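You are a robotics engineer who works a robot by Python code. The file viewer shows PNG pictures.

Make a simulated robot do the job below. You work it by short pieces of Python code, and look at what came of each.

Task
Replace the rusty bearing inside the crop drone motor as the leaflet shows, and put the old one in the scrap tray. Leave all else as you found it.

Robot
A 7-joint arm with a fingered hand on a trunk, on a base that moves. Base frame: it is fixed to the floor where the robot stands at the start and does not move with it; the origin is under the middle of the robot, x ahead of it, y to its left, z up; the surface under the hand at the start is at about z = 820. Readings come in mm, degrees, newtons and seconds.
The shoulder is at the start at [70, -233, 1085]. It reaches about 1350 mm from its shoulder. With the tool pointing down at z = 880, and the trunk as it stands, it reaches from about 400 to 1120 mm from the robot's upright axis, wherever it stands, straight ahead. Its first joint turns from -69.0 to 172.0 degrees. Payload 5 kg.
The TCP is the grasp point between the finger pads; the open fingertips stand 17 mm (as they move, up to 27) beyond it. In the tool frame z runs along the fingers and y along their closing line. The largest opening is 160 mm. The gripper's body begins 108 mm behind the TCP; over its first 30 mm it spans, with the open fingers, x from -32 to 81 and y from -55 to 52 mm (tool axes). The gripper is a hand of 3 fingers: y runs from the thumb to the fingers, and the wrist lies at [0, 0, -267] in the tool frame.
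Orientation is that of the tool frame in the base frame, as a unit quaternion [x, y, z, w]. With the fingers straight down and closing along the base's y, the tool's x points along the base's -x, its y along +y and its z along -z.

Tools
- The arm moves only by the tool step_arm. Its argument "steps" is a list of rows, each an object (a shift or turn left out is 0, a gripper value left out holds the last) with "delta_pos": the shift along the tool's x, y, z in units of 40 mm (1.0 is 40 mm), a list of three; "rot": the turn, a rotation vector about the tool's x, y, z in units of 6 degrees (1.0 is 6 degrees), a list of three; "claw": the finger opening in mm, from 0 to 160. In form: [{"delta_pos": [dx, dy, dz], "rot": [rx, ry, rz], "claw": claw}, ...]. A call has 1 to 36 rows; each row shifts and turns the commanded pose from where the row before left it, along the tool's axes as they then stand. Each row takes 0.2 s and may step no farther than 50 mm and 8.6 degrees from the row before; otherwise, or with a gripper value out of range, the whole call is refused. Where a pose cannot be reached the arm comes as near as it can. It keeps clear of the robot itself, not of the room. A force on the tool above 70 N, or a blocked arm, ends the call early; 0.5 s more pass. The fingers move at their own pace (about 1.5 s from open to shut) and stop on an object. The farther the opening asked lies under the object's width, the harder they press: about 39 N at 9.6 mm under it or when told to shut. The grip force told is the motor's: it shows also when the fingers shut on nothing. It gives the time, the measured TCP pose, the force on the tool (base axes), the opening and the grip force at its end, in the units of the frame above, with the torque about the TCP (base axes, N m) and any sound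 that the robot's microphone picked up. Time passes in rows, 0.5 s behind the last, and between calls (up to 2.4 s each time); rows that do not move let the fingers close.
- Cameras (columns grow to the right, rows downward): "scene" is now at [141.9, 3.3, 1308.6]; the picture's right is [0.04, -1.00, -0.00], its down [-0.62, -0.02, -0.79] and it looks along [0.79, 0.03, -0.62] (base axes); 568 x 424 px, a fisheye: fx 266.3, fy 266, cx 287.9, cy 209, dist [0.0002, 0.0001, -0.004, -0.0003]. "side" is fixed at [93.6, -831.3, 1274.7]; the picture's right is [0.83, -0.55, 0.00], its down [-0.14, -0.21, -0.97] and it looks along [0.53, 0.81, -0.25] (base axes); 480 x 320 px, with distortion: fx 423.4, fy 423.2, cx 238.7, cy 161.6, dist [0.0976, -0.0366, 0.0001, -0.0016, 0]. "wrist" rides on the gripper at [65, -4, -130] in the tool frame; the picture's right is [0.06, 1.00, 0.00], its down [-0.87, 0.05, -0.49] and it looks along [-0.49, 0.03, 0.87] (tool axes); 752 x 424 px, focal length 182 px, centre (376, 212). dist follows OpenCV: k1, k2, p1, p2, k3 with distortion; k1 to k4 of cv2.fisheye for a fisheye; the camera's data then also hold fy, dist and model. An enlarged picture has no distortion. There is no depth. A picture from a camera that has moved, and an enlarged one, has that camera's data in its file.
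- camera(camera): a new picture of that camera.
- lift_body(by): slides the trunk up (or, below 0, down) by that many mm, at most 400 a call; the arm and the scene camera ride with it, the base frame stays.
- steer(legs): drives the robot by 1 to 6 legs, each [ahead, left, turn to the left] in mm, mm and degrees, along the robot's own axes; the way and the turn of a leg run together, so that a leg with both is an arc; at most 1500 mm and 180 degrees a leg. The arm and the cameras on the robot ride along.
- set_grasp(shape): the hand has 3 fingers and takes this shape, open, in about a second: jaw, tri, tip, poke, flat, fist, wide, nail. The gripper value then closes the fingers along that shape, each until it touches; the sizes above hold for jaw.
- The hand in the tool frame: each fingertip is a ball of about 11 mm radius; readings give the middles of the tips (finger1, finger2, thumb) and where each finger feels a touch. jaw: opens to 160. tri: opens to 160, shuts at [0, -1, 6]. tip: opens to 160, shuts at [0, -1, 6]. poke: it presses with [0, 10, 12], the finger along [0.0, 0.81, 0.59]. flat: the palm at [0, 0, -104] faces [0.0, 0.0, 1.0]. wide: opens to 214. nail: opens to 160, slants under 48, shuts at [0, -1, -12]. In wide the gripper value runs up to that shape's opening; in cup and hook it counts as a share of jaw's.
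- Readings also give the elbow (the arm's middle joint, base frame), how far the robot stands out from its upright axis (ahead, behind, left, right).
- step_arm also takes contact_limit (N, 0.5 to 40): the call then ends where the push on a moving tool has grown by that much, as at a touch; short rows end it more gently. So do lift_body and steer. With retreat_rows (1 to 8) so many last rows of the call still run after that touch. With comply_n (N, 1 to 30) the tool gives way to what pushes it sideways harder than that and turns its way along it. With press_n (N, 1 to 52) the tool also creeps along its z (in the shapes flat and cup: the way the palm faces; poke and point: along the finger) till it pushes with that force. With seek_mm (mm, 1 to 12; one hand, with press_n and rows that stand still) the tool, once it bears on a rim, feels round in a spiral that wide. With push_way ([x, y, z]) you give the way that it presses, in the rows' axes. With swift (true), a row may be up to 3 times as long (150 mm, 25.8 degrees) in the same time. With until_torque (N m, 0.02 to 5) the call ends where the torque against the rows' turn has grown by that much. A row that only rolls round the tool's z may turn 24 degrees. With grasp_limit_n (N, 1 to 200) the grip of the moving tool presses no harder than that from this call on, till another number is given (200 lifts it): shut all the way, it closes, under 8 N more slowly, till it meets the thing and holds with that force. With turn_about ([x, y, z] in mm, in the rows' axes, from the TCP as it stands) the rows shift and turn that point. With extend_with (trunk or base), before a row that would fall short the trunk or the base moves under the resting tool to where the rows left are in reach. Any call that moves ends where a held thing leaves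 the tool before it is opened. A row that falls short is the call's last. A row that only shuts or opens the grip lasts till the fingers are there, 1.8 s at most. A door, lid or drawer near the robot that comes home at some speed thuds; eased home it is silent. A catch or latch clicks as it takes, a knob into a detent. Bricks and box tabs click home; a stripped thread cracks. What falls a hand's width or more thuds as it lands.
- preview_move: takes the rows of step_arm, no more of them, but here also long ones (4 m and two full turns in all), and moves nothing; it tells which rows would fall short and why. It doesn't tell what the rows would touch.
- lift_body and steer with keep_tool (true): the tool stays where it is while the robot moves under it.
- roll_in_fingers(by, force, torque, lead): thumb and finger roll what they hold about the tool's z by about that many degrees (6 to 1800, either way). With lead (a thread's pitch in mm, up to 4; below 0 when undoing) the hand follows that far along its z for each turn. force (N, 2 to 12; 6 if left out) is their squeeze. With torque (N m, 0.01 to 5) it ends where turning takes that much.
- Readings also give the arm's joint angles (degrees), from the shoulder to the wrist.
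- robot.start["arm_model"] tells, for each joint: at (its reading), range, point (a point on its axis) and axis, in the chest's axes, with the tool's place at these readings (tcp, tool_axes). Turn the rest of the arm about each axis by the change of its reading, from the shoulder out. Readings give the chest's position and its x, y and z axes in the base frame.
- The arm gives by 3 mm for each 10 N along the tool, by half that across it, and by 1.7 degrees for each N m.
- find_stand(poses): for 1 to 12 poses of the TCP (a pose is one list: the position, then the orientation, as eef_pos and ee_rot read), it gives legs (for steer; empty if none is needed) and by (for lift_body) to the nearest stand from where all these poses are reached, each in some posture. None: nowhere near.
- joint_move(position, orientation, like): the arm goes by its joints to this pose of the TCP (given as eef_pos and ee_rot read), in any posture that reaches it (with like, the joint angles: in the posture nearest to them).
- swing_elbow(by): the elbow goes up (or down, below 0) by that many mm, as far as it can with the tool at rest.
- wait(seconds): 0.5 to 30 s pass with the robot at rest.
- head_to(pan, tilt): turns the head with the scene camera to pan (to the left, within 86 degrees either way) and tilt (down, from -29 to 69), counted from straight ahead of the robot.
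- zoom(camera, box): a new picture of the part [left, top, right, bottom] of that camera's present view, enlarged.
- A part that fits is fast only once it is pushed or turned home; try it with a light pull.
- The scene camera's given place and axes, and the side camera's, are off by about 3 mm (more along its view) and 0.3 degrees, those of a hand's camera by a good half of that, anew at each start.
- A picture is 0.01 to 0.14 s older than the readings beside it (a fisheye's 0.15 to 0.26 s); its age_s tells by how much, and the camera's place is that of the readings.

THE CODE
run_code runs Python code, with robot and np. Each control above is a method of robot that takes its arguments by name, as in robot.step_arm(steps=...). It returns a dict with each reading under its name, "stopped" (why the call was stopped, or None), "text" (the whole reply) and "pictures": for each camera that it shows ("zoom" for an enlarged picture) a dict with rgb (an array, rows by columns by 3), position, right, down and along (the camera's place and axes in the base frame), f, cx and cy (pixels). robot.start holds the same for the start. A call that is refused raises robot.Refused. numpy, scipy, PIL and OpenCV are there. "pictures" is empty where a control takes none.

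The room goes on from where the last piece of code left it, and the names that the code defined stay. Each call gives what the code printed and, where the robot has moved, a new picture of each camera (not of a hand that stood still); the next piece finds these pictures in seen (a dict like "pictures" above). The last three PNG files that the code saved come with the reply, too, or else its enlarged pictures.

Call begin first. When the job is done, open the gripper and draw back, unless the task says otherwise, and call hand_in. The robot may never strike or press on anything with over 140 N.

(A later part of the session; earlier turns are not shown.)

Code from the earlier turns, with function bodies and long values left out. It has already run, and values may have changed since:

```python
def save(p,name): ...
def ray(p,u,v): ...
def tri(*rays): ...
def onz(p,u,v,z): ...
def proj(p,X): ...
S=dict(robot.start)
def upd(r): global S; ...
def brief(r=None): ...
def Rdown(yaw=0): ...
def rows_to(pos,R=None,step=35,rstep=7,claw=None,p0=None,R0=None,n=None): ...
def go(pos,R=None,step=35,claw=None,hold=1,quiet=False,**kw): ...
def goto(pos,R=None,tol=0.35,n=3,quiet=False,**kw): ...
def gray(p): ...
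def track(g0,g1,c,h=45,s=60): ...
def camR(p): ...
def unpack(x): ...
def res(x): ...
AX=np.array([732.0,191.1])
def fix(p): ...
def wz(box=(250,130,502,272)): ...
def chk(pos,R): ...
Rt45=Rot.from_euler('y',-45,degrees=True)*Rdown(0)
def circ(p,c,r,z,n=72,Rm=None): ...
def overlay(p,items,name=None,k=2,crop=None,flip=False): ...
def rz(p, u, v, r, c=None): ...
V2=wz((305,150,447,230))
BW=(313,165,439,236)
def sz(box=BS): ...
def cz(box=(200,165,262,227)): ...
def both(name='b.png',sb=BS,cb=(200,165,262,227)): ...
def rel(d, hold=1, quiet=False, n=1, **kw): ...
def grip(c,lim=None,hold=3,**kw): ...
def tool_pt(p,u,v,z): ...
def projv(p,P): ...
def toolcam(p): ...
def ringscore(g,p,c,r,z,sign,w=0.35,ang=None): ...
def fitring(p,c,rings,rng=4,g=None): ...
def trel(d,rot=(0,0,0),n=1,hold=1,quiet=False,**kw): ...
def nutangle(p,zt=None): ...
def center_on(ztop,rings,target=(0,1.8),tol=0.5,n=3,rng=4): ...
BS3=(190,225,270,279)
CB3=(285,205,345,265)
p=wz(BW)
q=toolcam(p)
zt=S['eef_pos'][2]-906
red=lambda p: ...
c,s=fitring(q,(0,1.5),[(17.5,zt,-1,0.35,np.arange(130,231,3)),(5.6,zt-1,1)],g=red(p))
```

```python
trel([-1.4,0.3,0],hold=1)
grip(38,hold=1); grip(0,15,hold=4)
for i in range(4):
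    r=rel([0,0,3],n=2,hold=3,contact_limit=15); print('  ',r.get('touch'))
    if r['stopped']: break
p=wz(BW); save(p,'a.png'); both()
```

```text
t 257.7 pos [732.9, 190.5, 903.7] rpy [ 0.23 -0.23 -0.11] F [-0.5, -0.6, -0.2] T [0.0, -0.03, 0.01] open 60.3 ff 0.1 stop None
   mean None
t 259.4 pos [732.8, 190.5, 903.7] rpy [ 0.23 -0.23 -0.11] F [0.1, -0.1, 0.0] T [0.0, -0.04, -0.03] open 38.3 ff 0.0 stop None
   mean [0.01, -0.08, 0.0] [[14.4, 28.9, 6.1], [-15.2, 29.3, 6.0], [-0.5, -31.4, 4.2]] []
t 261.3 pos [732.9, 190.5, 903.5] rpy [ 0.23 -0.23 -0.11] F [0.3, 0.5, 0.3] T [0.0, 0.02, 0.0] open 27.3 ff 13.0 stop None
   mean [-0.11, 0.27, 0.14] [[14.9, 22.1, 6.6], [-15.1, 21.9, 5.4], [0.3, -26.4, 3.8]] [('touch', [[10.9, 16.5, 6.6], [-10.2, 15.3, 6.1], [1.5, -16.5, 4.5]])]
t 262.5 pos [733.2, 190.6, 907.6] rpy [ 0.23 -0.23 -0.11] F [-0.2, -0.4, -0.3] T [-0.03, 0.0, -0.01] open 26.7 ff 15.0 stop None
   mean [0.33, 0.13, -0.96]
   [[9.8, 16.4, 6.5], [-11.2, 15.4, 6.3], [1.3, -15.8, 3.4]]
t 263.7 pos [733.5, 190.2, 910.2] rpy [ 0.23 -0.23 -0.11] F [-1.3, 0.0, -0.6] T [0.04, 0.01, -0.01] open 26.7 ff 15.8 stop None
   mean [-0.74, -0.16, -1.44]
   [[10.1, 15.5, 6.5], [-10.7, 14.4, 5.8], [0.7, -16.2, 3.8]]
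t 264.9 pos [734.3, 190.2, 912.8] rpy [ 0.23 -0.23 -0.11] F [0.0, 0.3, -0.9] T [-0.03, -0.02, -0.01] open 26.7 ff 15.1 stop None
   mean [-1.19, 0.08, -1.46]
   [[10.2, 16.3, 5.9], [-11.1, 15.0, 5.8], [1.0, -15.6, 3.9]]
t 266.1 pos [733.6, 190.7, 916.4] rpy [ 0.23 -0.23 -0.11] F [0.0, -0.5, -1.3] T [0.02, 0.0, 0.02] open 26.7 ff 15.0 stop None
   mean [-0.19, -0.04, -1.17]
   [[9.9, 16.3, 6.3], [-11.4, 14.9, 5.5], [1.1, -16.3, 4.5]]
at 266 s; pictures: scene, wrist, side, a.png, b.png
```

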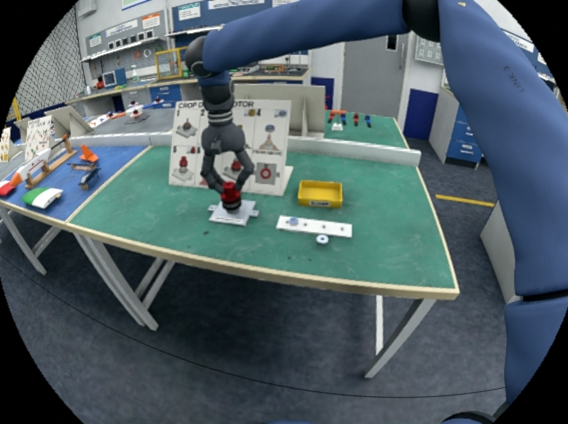

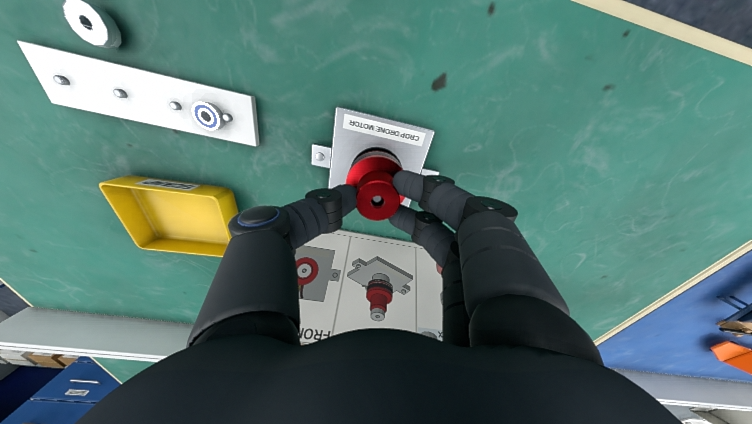

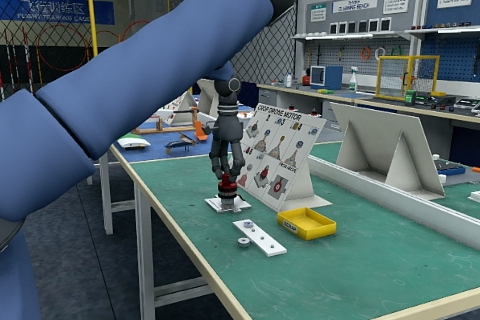

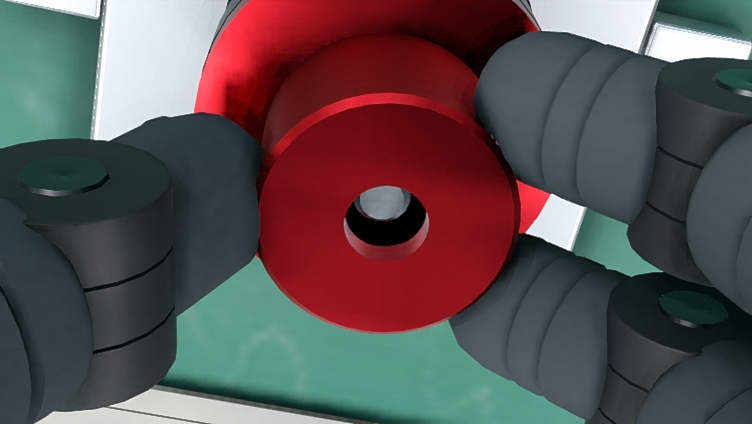

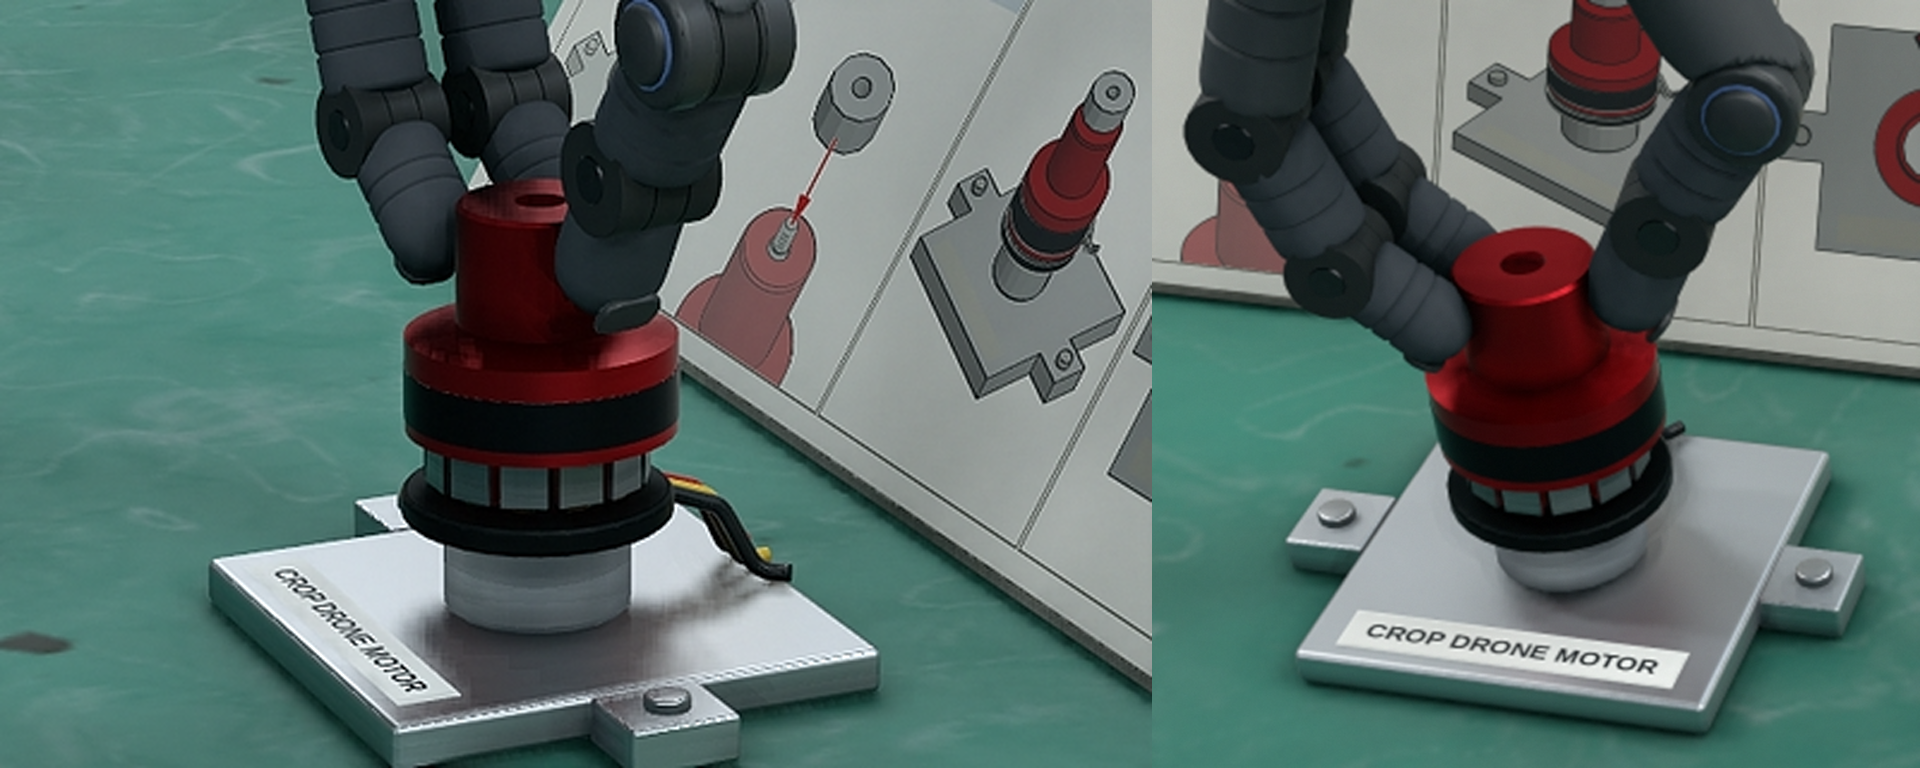

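```python
BS4=(185,140,275,215); CB4=(195,155,265,225)
BELLREF=[]
for i in range(5):
    r=rel([-0.1,0,13],n=4,hold=2,contact_limit=6)
    BELLREF.append((S['eef_pos'],sz(BS4),cz(CB4),wz((313,130,439,236))))
    if r['stopped']: break
save(BELLREF[-1][3],'a.png'); both('b.png',BS4,CB4)
```

```text
t 267.5 pos [731.8, 189.9, 929.6] rpy [ 0.23 -0.23 -0.11] F [-0.5, 0.5, -1.3] T [-0.02, 0.02, -0.01] open 27.1 ff 15.3 stop None
   mean [0.27, -0.18, -1.29]
t 268.9 pos [732.7, 191.0, 943.3] rpy [ 0.23 -0.23 -0.11] F [0.6, 0.6, -0.6] T [0.0, 0.0, 0.0] open 27.1 ff 15.0 stop None
   mean [-0.31, 0.01, -0.49]
t 270.3 pos [732.9, 191.5, 956.8] rpy [ 0.23 -0.23 -0.11] F [0.3, -0.4, -1.5] T [0.01, -0.02, 0.0] open 27.1 ff 15.1 stop None
   mean [0.32, 0.1, -0.8]
t 272.0 pos [732.0, 191.4, 970.5] rpy [ 0.23 -0.23 -0.11] F [-1.1, -0.6, -1.7] T [0.0, 0.03, 0.0] open 27.1 ff 14.8 stop None
   mean [0.08, -0.16, -1.06]
t 273.4 pos [732.8, 190.6, 982.2] rpy [ 0.23 -0.23 -0.11] F [0.3, 0.8, -0.9] T [0.01, 0.01, 0.02] open 27.1 ff 15.2 stop None
   mean [0.25, -0.31, -0.5]
at 273 s; pictures: scene, wrist, side, a.png, b.png
```

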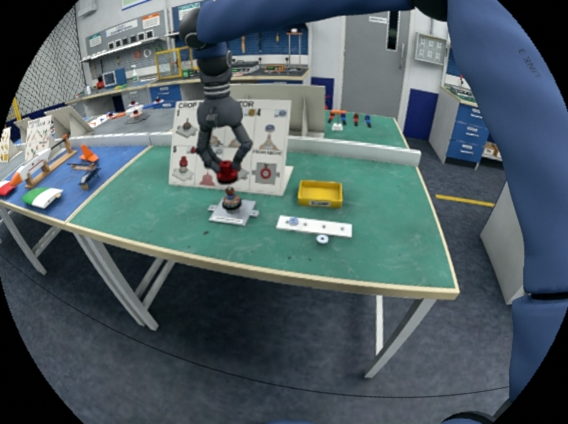

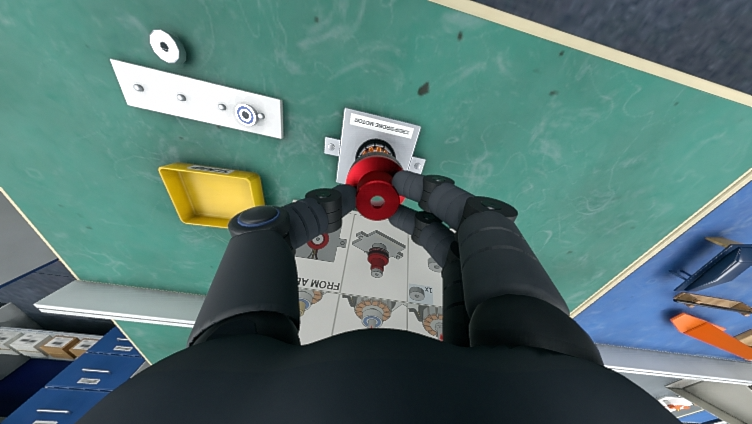

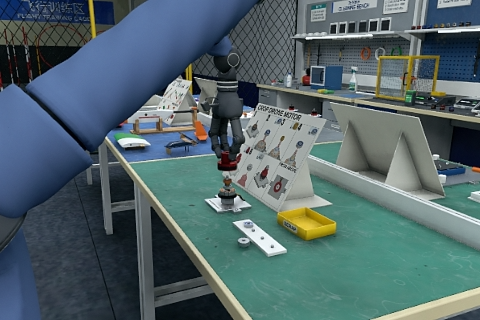

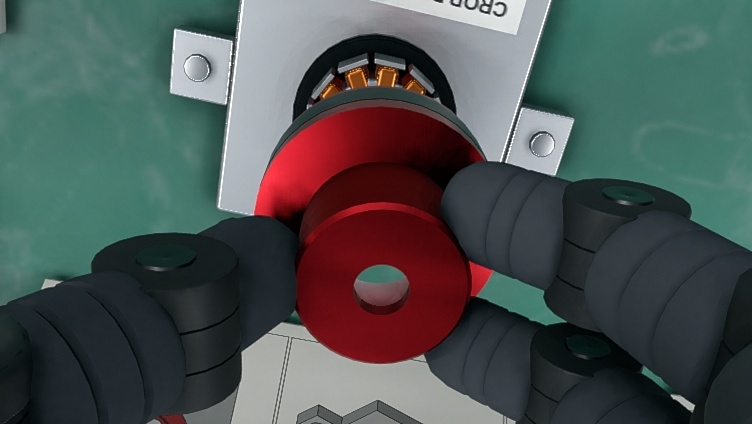

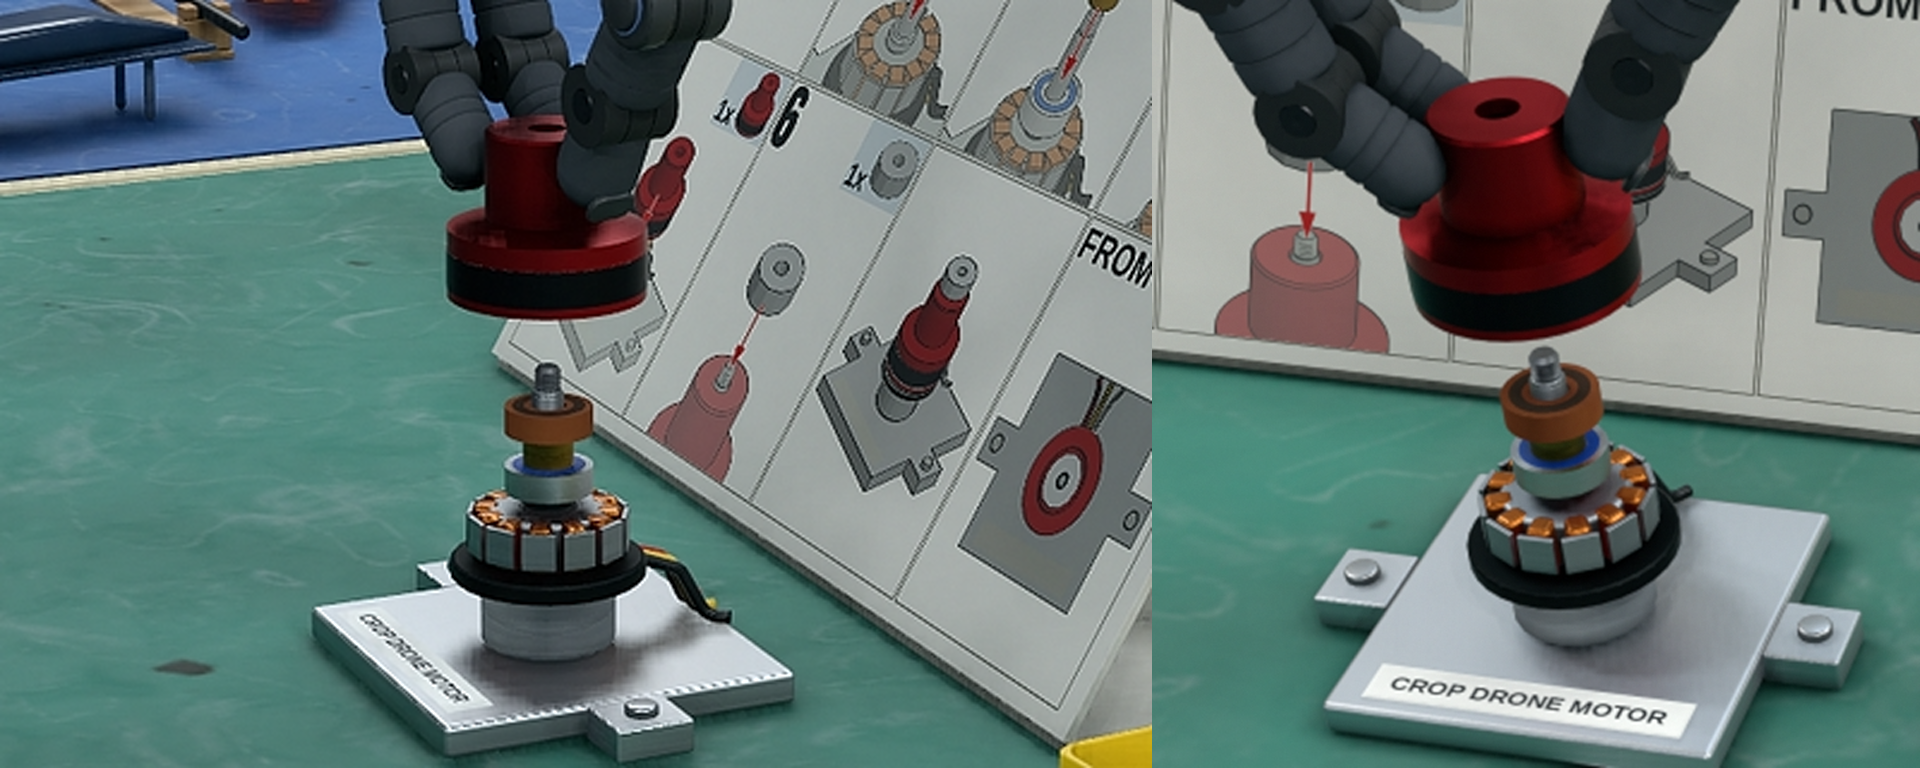

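```python
go([620,110,982],Rdown(0),step=20,hold=0,quiet=True)
go([610,110,880],Rdown(0),step=20,hold=2)
r=rel([0,0,-20],n=16,contact_limit=2.5)
both('b.png',(150,190,240,250),(215,200,285,270))
```

```text
t 277.2 pos [608.8, 112.4, 882.1] rpy [-0.11  0.11  0.23] F [-0.8, 0.4, -0.2] T [0.01, 0.02, 0.01] open 27.1 ff 14.7 stop None
t 280.5 pos [608.7, 110.0, 867.3] rpy [-0.11  0.11  0.23] F [-0.4, 0.1, 0.9] T [0.02, -0.01, -0.01] open 27.4 ff 15.0 stop stopped in row 14: the force on the tool changed by as much as was asked; the commanded pose now lies on the row's line, as far along as the tool got
   mean None
at 280 s; pictures: scene, wrist, side, b.png
```

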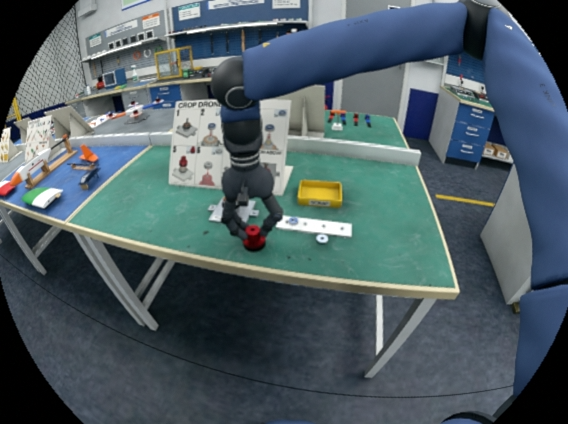

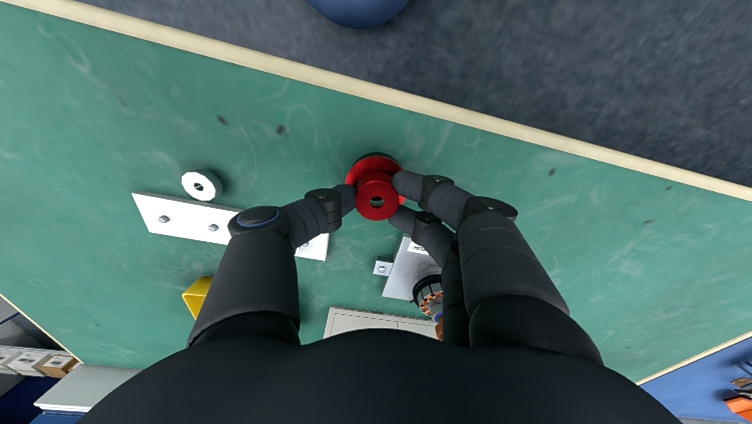

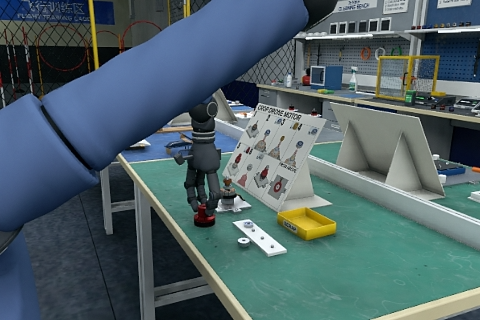

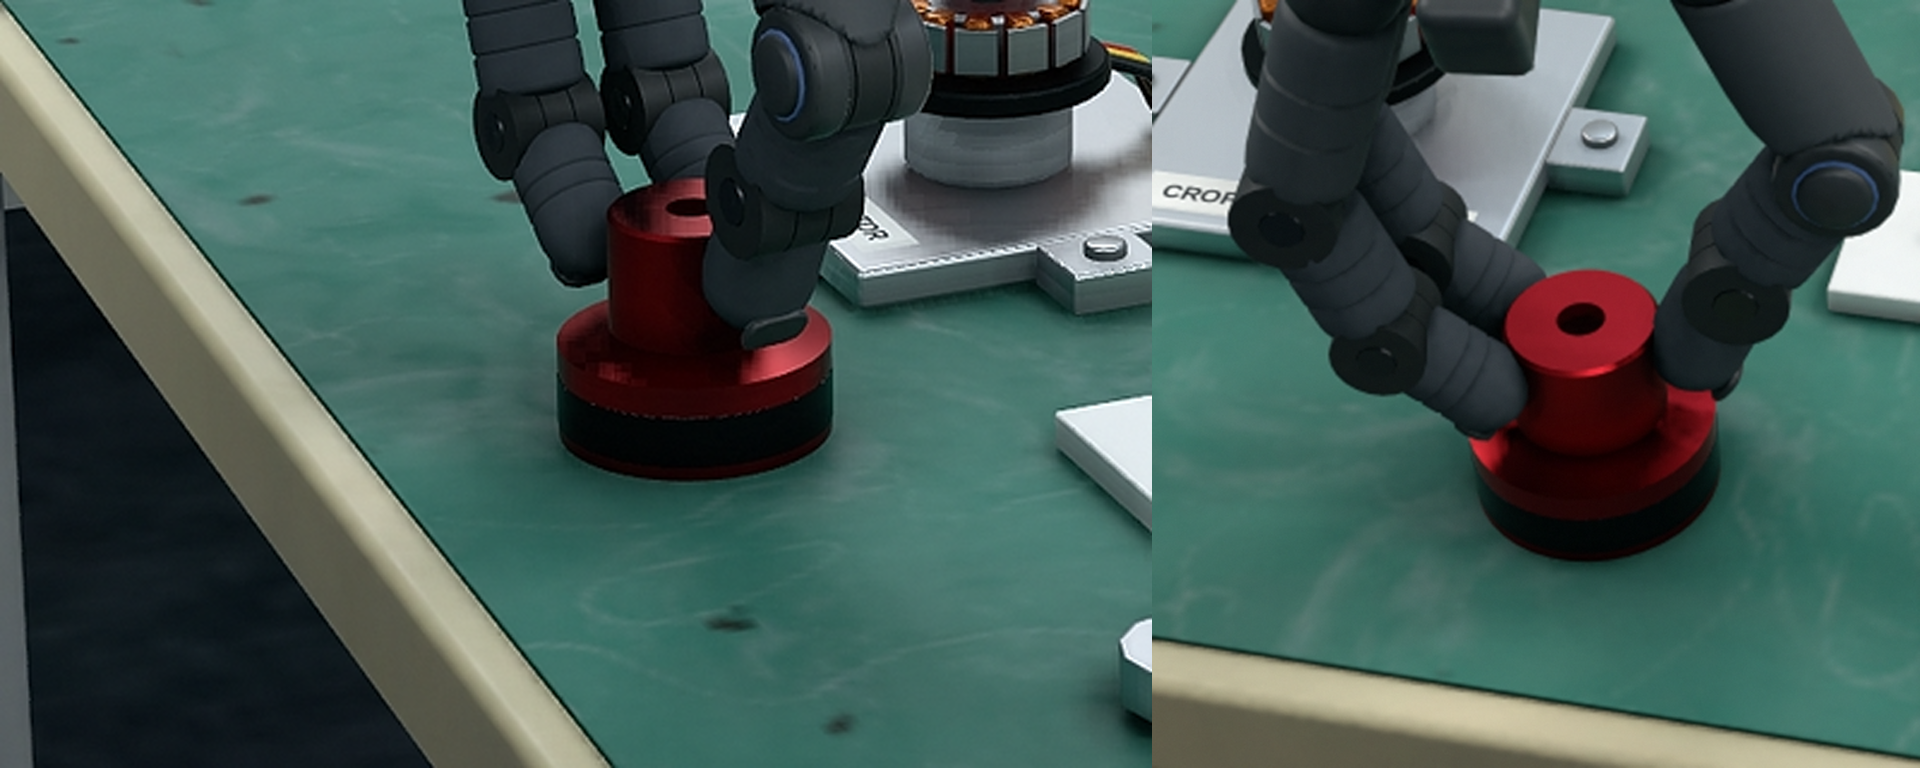

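```python
grip(32,hold=1); grip(50,hold=1)
BELLP=wz(BW); BELL=np.array([610,111.5])
rel([0,0,100],n=4,hold=1)
go([660,191,985],Rdown(0),claw=80,hold=0,quiet=True)
if chk([660,191,915],Rt45):
    go([660,191,915],Rt45,hold=4)
    V4=wz((305,150,447,230))
    overlay(V4,[],'a.png',k=3,crop=(220,0,540,424))
```

```text
t 281.7 pos [609.9, 108.5, 866.1] rpy [-0.11  0.11  0.23] F [1.2, -0.1, -0.5] T [0.03, -0.03, 0.01] open 32.1 ff 0.1 stop None
   mean [-0.36, 0.1, 0.47] [[15.6, 24.4, 6.1], [-15.4, 22.8, 5.6], [0.7, -27.6, 3.8]] [('touch', [[8.6, 15.6, 6.1], None, None])]
t 282.6 pos [609.9, 108.5, 866.2] rpy [-0.11  0.11  0.23] F [-0.3, 1.1, -0.5] T [-0.01, -0.01, 0.0] open 50.2 ff 0.0 stop None
   mean [-0.12, -0.17, 0.2] [[14.8, 36.0, 6.1], [-14.9, 35.4, 5.5], [0.5, -36.5, 5.0]] []
t 283.9 pos [607.6, 111.3, 965.1] rpy [-0.11  0.11  0.23] F [0.6, -0.3, 0.0] T [-0.01, 0.0, 0.0] open 50.2 ff 0.1 stop None
   mean None
t 287.4 pos [659.9, 190.3, 916.6] rpy [  0.12 -45.43  -0.24] F [1.0, 0.0, -0.1] T [0.02, 0.0, -0.01] open 79.3 ff 0.0 stop None
at 287 s; pictures: scene, wrist, side, a.png
```

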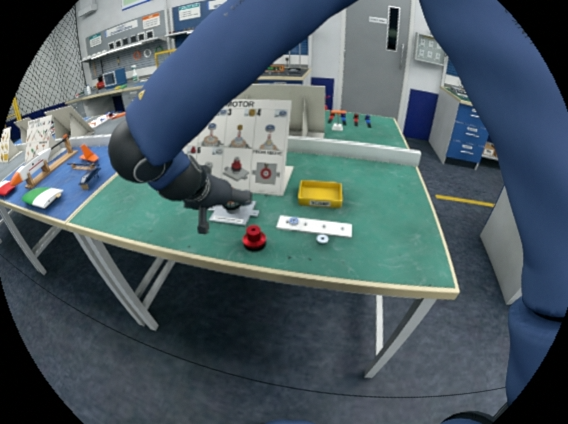

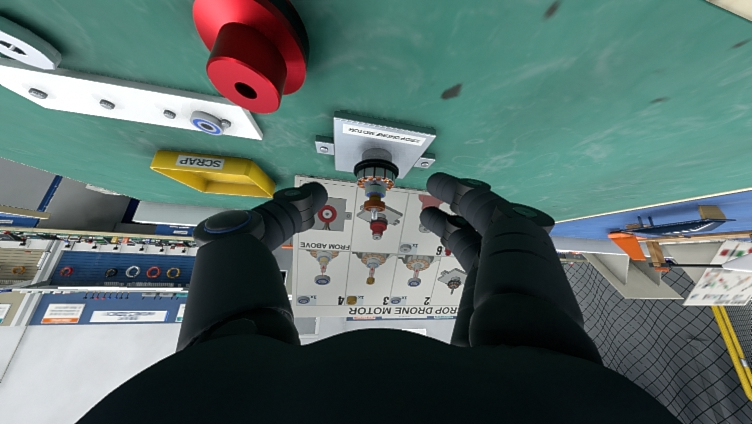

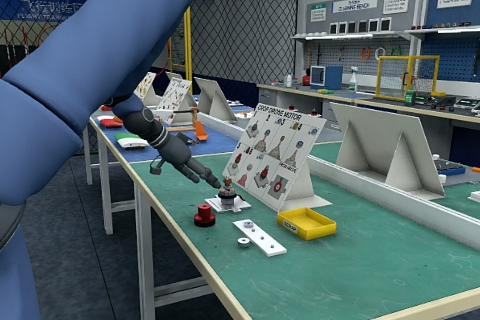

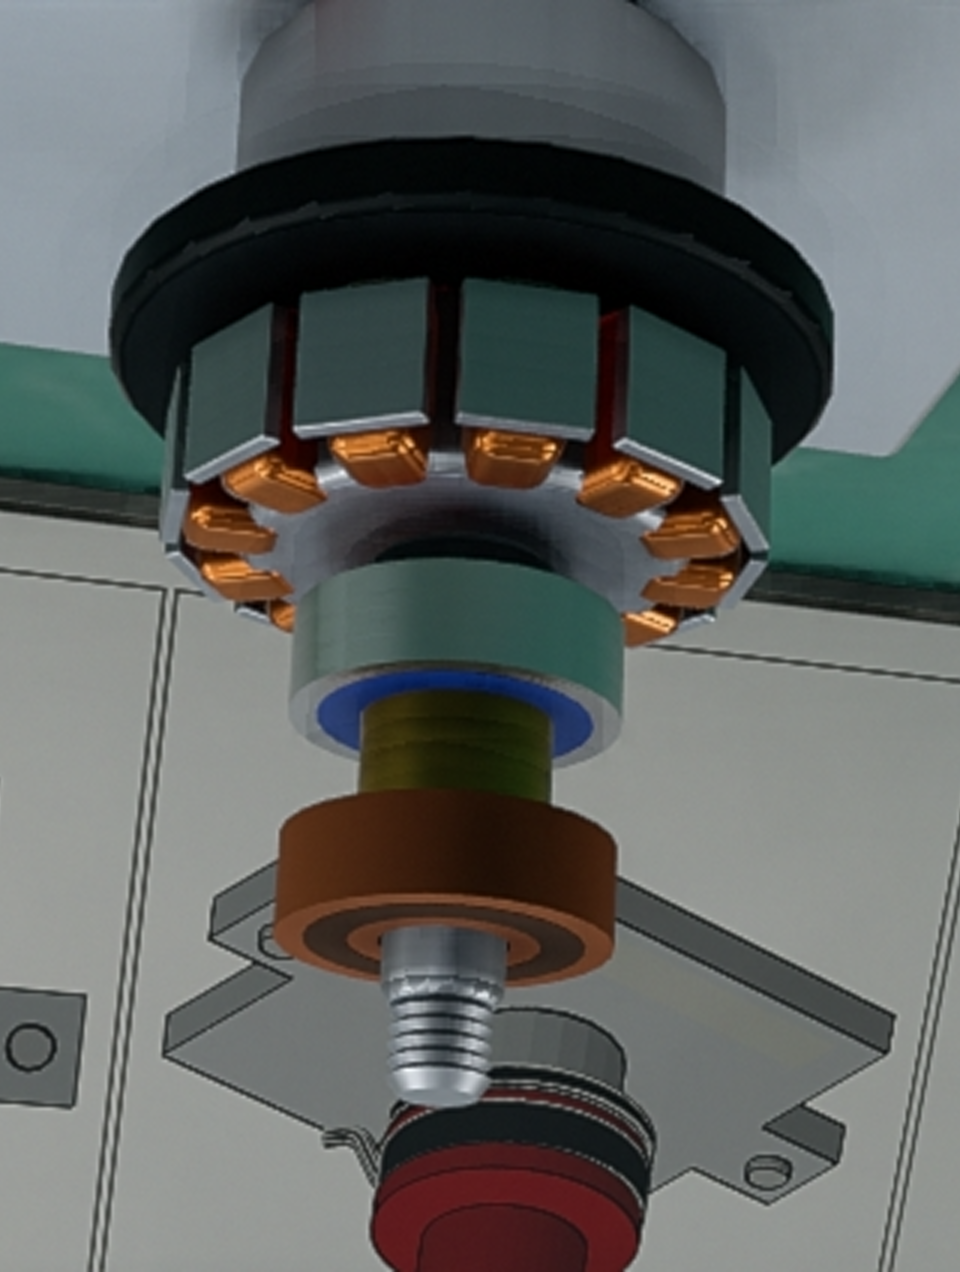

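```python
f=lambda u,v:(220+u/3,v/3)
for n,uv,r_ in [('rust top',(445,894),13),('rust bot',(447,789),13),('low top',(455,660),13),('low bot',(457,558),13),('tip',(438,1098),0),('shoulder',(443,975),4.8),('flange',(470,137),28.5)]:
    print(n,rz(V4,*f(*uv),r_,c=np.array([732,192.3])))
print('flange V2',rz(V2,*f(450,135),28.5,c=np.array([732,192.3])),'nut top',rz(V2,*f(410,1189),0,c=np.array([732,192.3])),'bell top',rz(V2,*f(420,925),16.5,c=np.array([732,192.3])))
go([660,191,985],Rdown(0),claw=45,hold=0,quiet=True)
go([732,190,950],Rdown(0),hold=3)
REFOPEN=(sz(),cz())
go([732,190,925],Rdown(0),hold=3)
p=wz(BW); overlay(p,[(AX,13,902),(AX,2.7,915.5)],'a.png'); both()
```

```text
rust top [719.1  190.69 903.09]
rust bot [719.13 190.49 895.24]
low top [719.11 190.65 885.36]
low bot [719.13 190.45 877.37]
tip [732.03 191.15 914.9 ]
shoulder [727.38 191.   906.74]
flange [703.62 189.69 852.23]
flange V2 [703.55 190.63 851.48] nut top [732.   192.17 921.74] bell top [715.52 191.59 906.36]
t 290.4 pos [733.4, 191.2, 951.3] rpy [0.11 0.   0.11] F [0.2, 0.1, -0.4] T [0.0, 0.0, 0.0] open 44.6 ff 0.0 stop None
t 291.6 pos [730.9, 189.9, 924.2] rpy [-0.34 -0.11  0.11] F [0.8, 0.0, 0.0] T [0.01, 0.03, 0.01] open 44.6 ff 0.0 stop None
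at 292 s; pictures: scene, wrist, side, a.png, b.png
```

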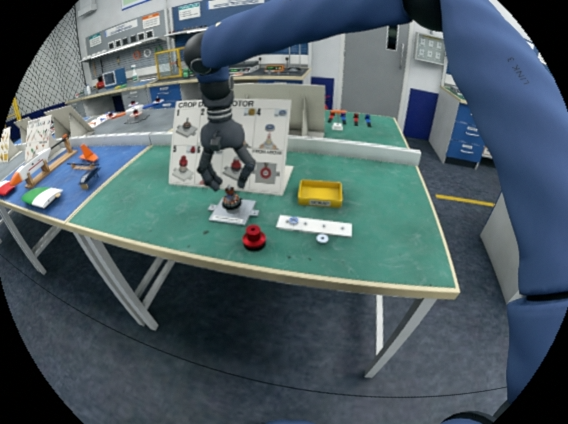

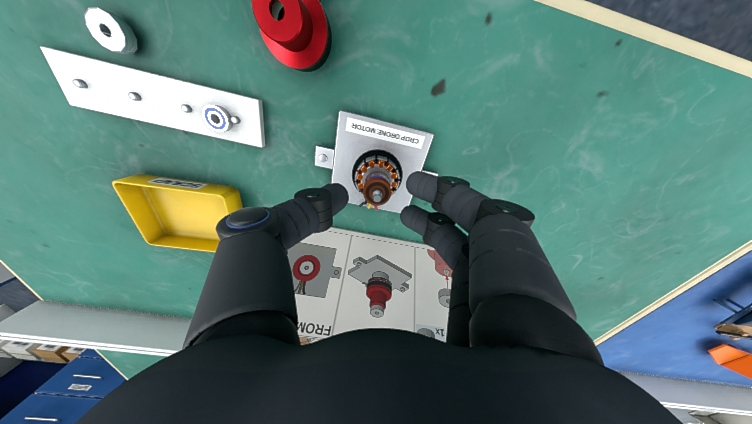

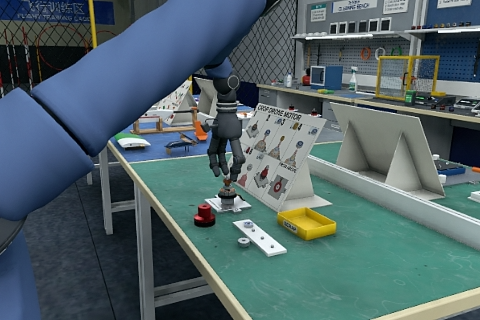

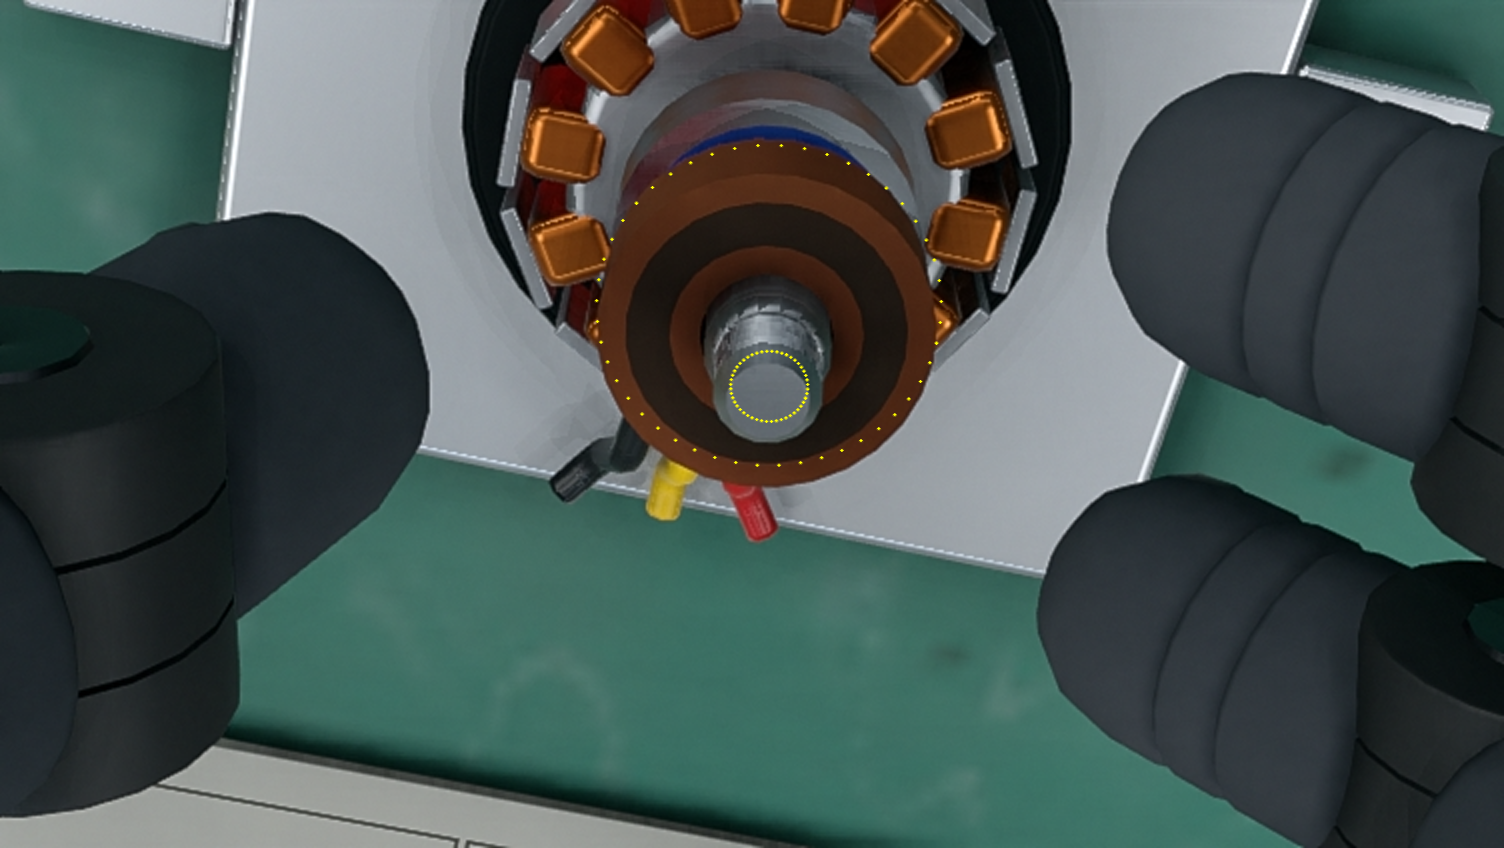

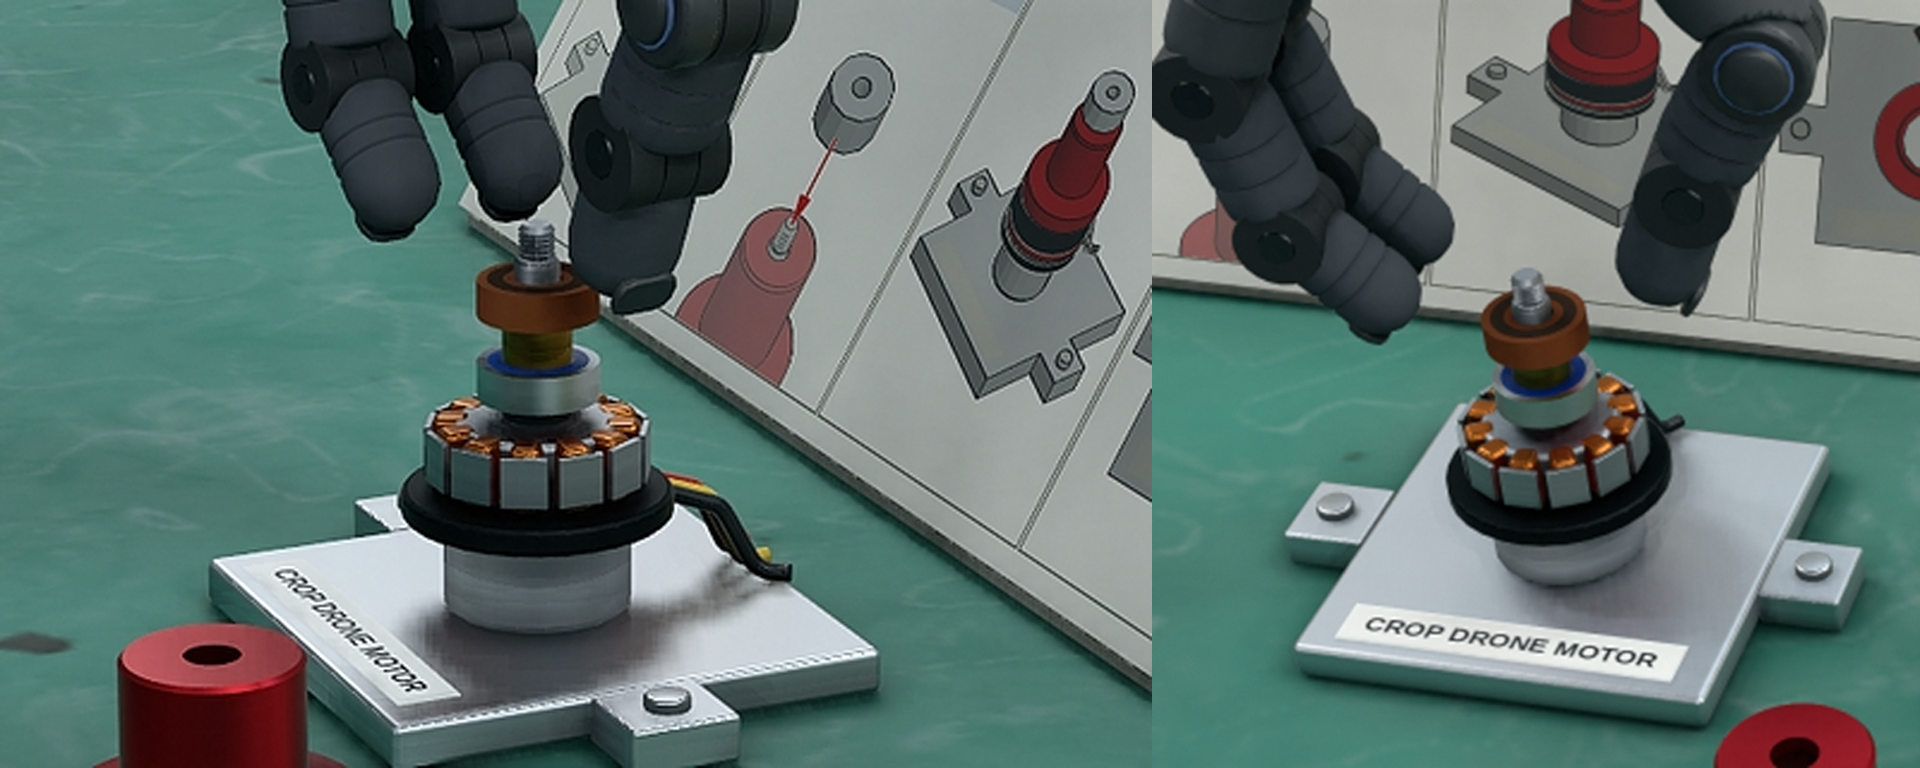

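```python
rel([1.5,0,-19],n=5,hold=2,contact_limit=4)
def ctr(ztop,rings,target=(0,1.5),tol=0.5,n=3,rng=4,ch=None):
    for i in range(n):
        p=wz(BW); q=toolcam(p); zt=S['eef_pos'][2]-ztop
        c,s=fitring(q,target,[(rr[0],zt+rr[1])+tuple(rr[2:]) for rr in rings],rng=rng,g=None if ch is None else ch(p)); e=c-np.array(target); print('  centre',c,round(s,1),'z',S['eef_pos'][2])
        if np.linalg.norm(e)<tol or i==n-1: break
        trel([e[0],e[1],0],quiet=True)
    return q,c,zt
q,c,zt=ctr(903,[(10.7,0,1),(7.4,0,-1)],ch=red,tol=0.7); brief()
overlay(q,[(c,13,zt),(c,10.7,zt),(c,7.4,zt)],'a.png'); both()
```

```text
t 293.2 pos [731.2, 188.5, 904.3] rpy [-0.34 -0.11  0.11] F [-0.7, 0.0, -0.3] T [0.0, -0.03, 0.0] open 44.6 ff 0.1 stop None
   mean [-0.13, 0.21, 0.03]
  centre [-1.05  2.44] 8.6 z 904.3
  centre [0.61 1.25] 9.1 z 904.5
t 293.9 pos [733.4, 190.8, 904.5] rpy [-0.34 -0.11  0.11] F [-0.2, -0.3, 0.1] T [0.01, 0.01, 0.0] open 44.6 ff 0.0 stop None
at 294 s; pictures: scene, wrist, side, a.png, b.png
```

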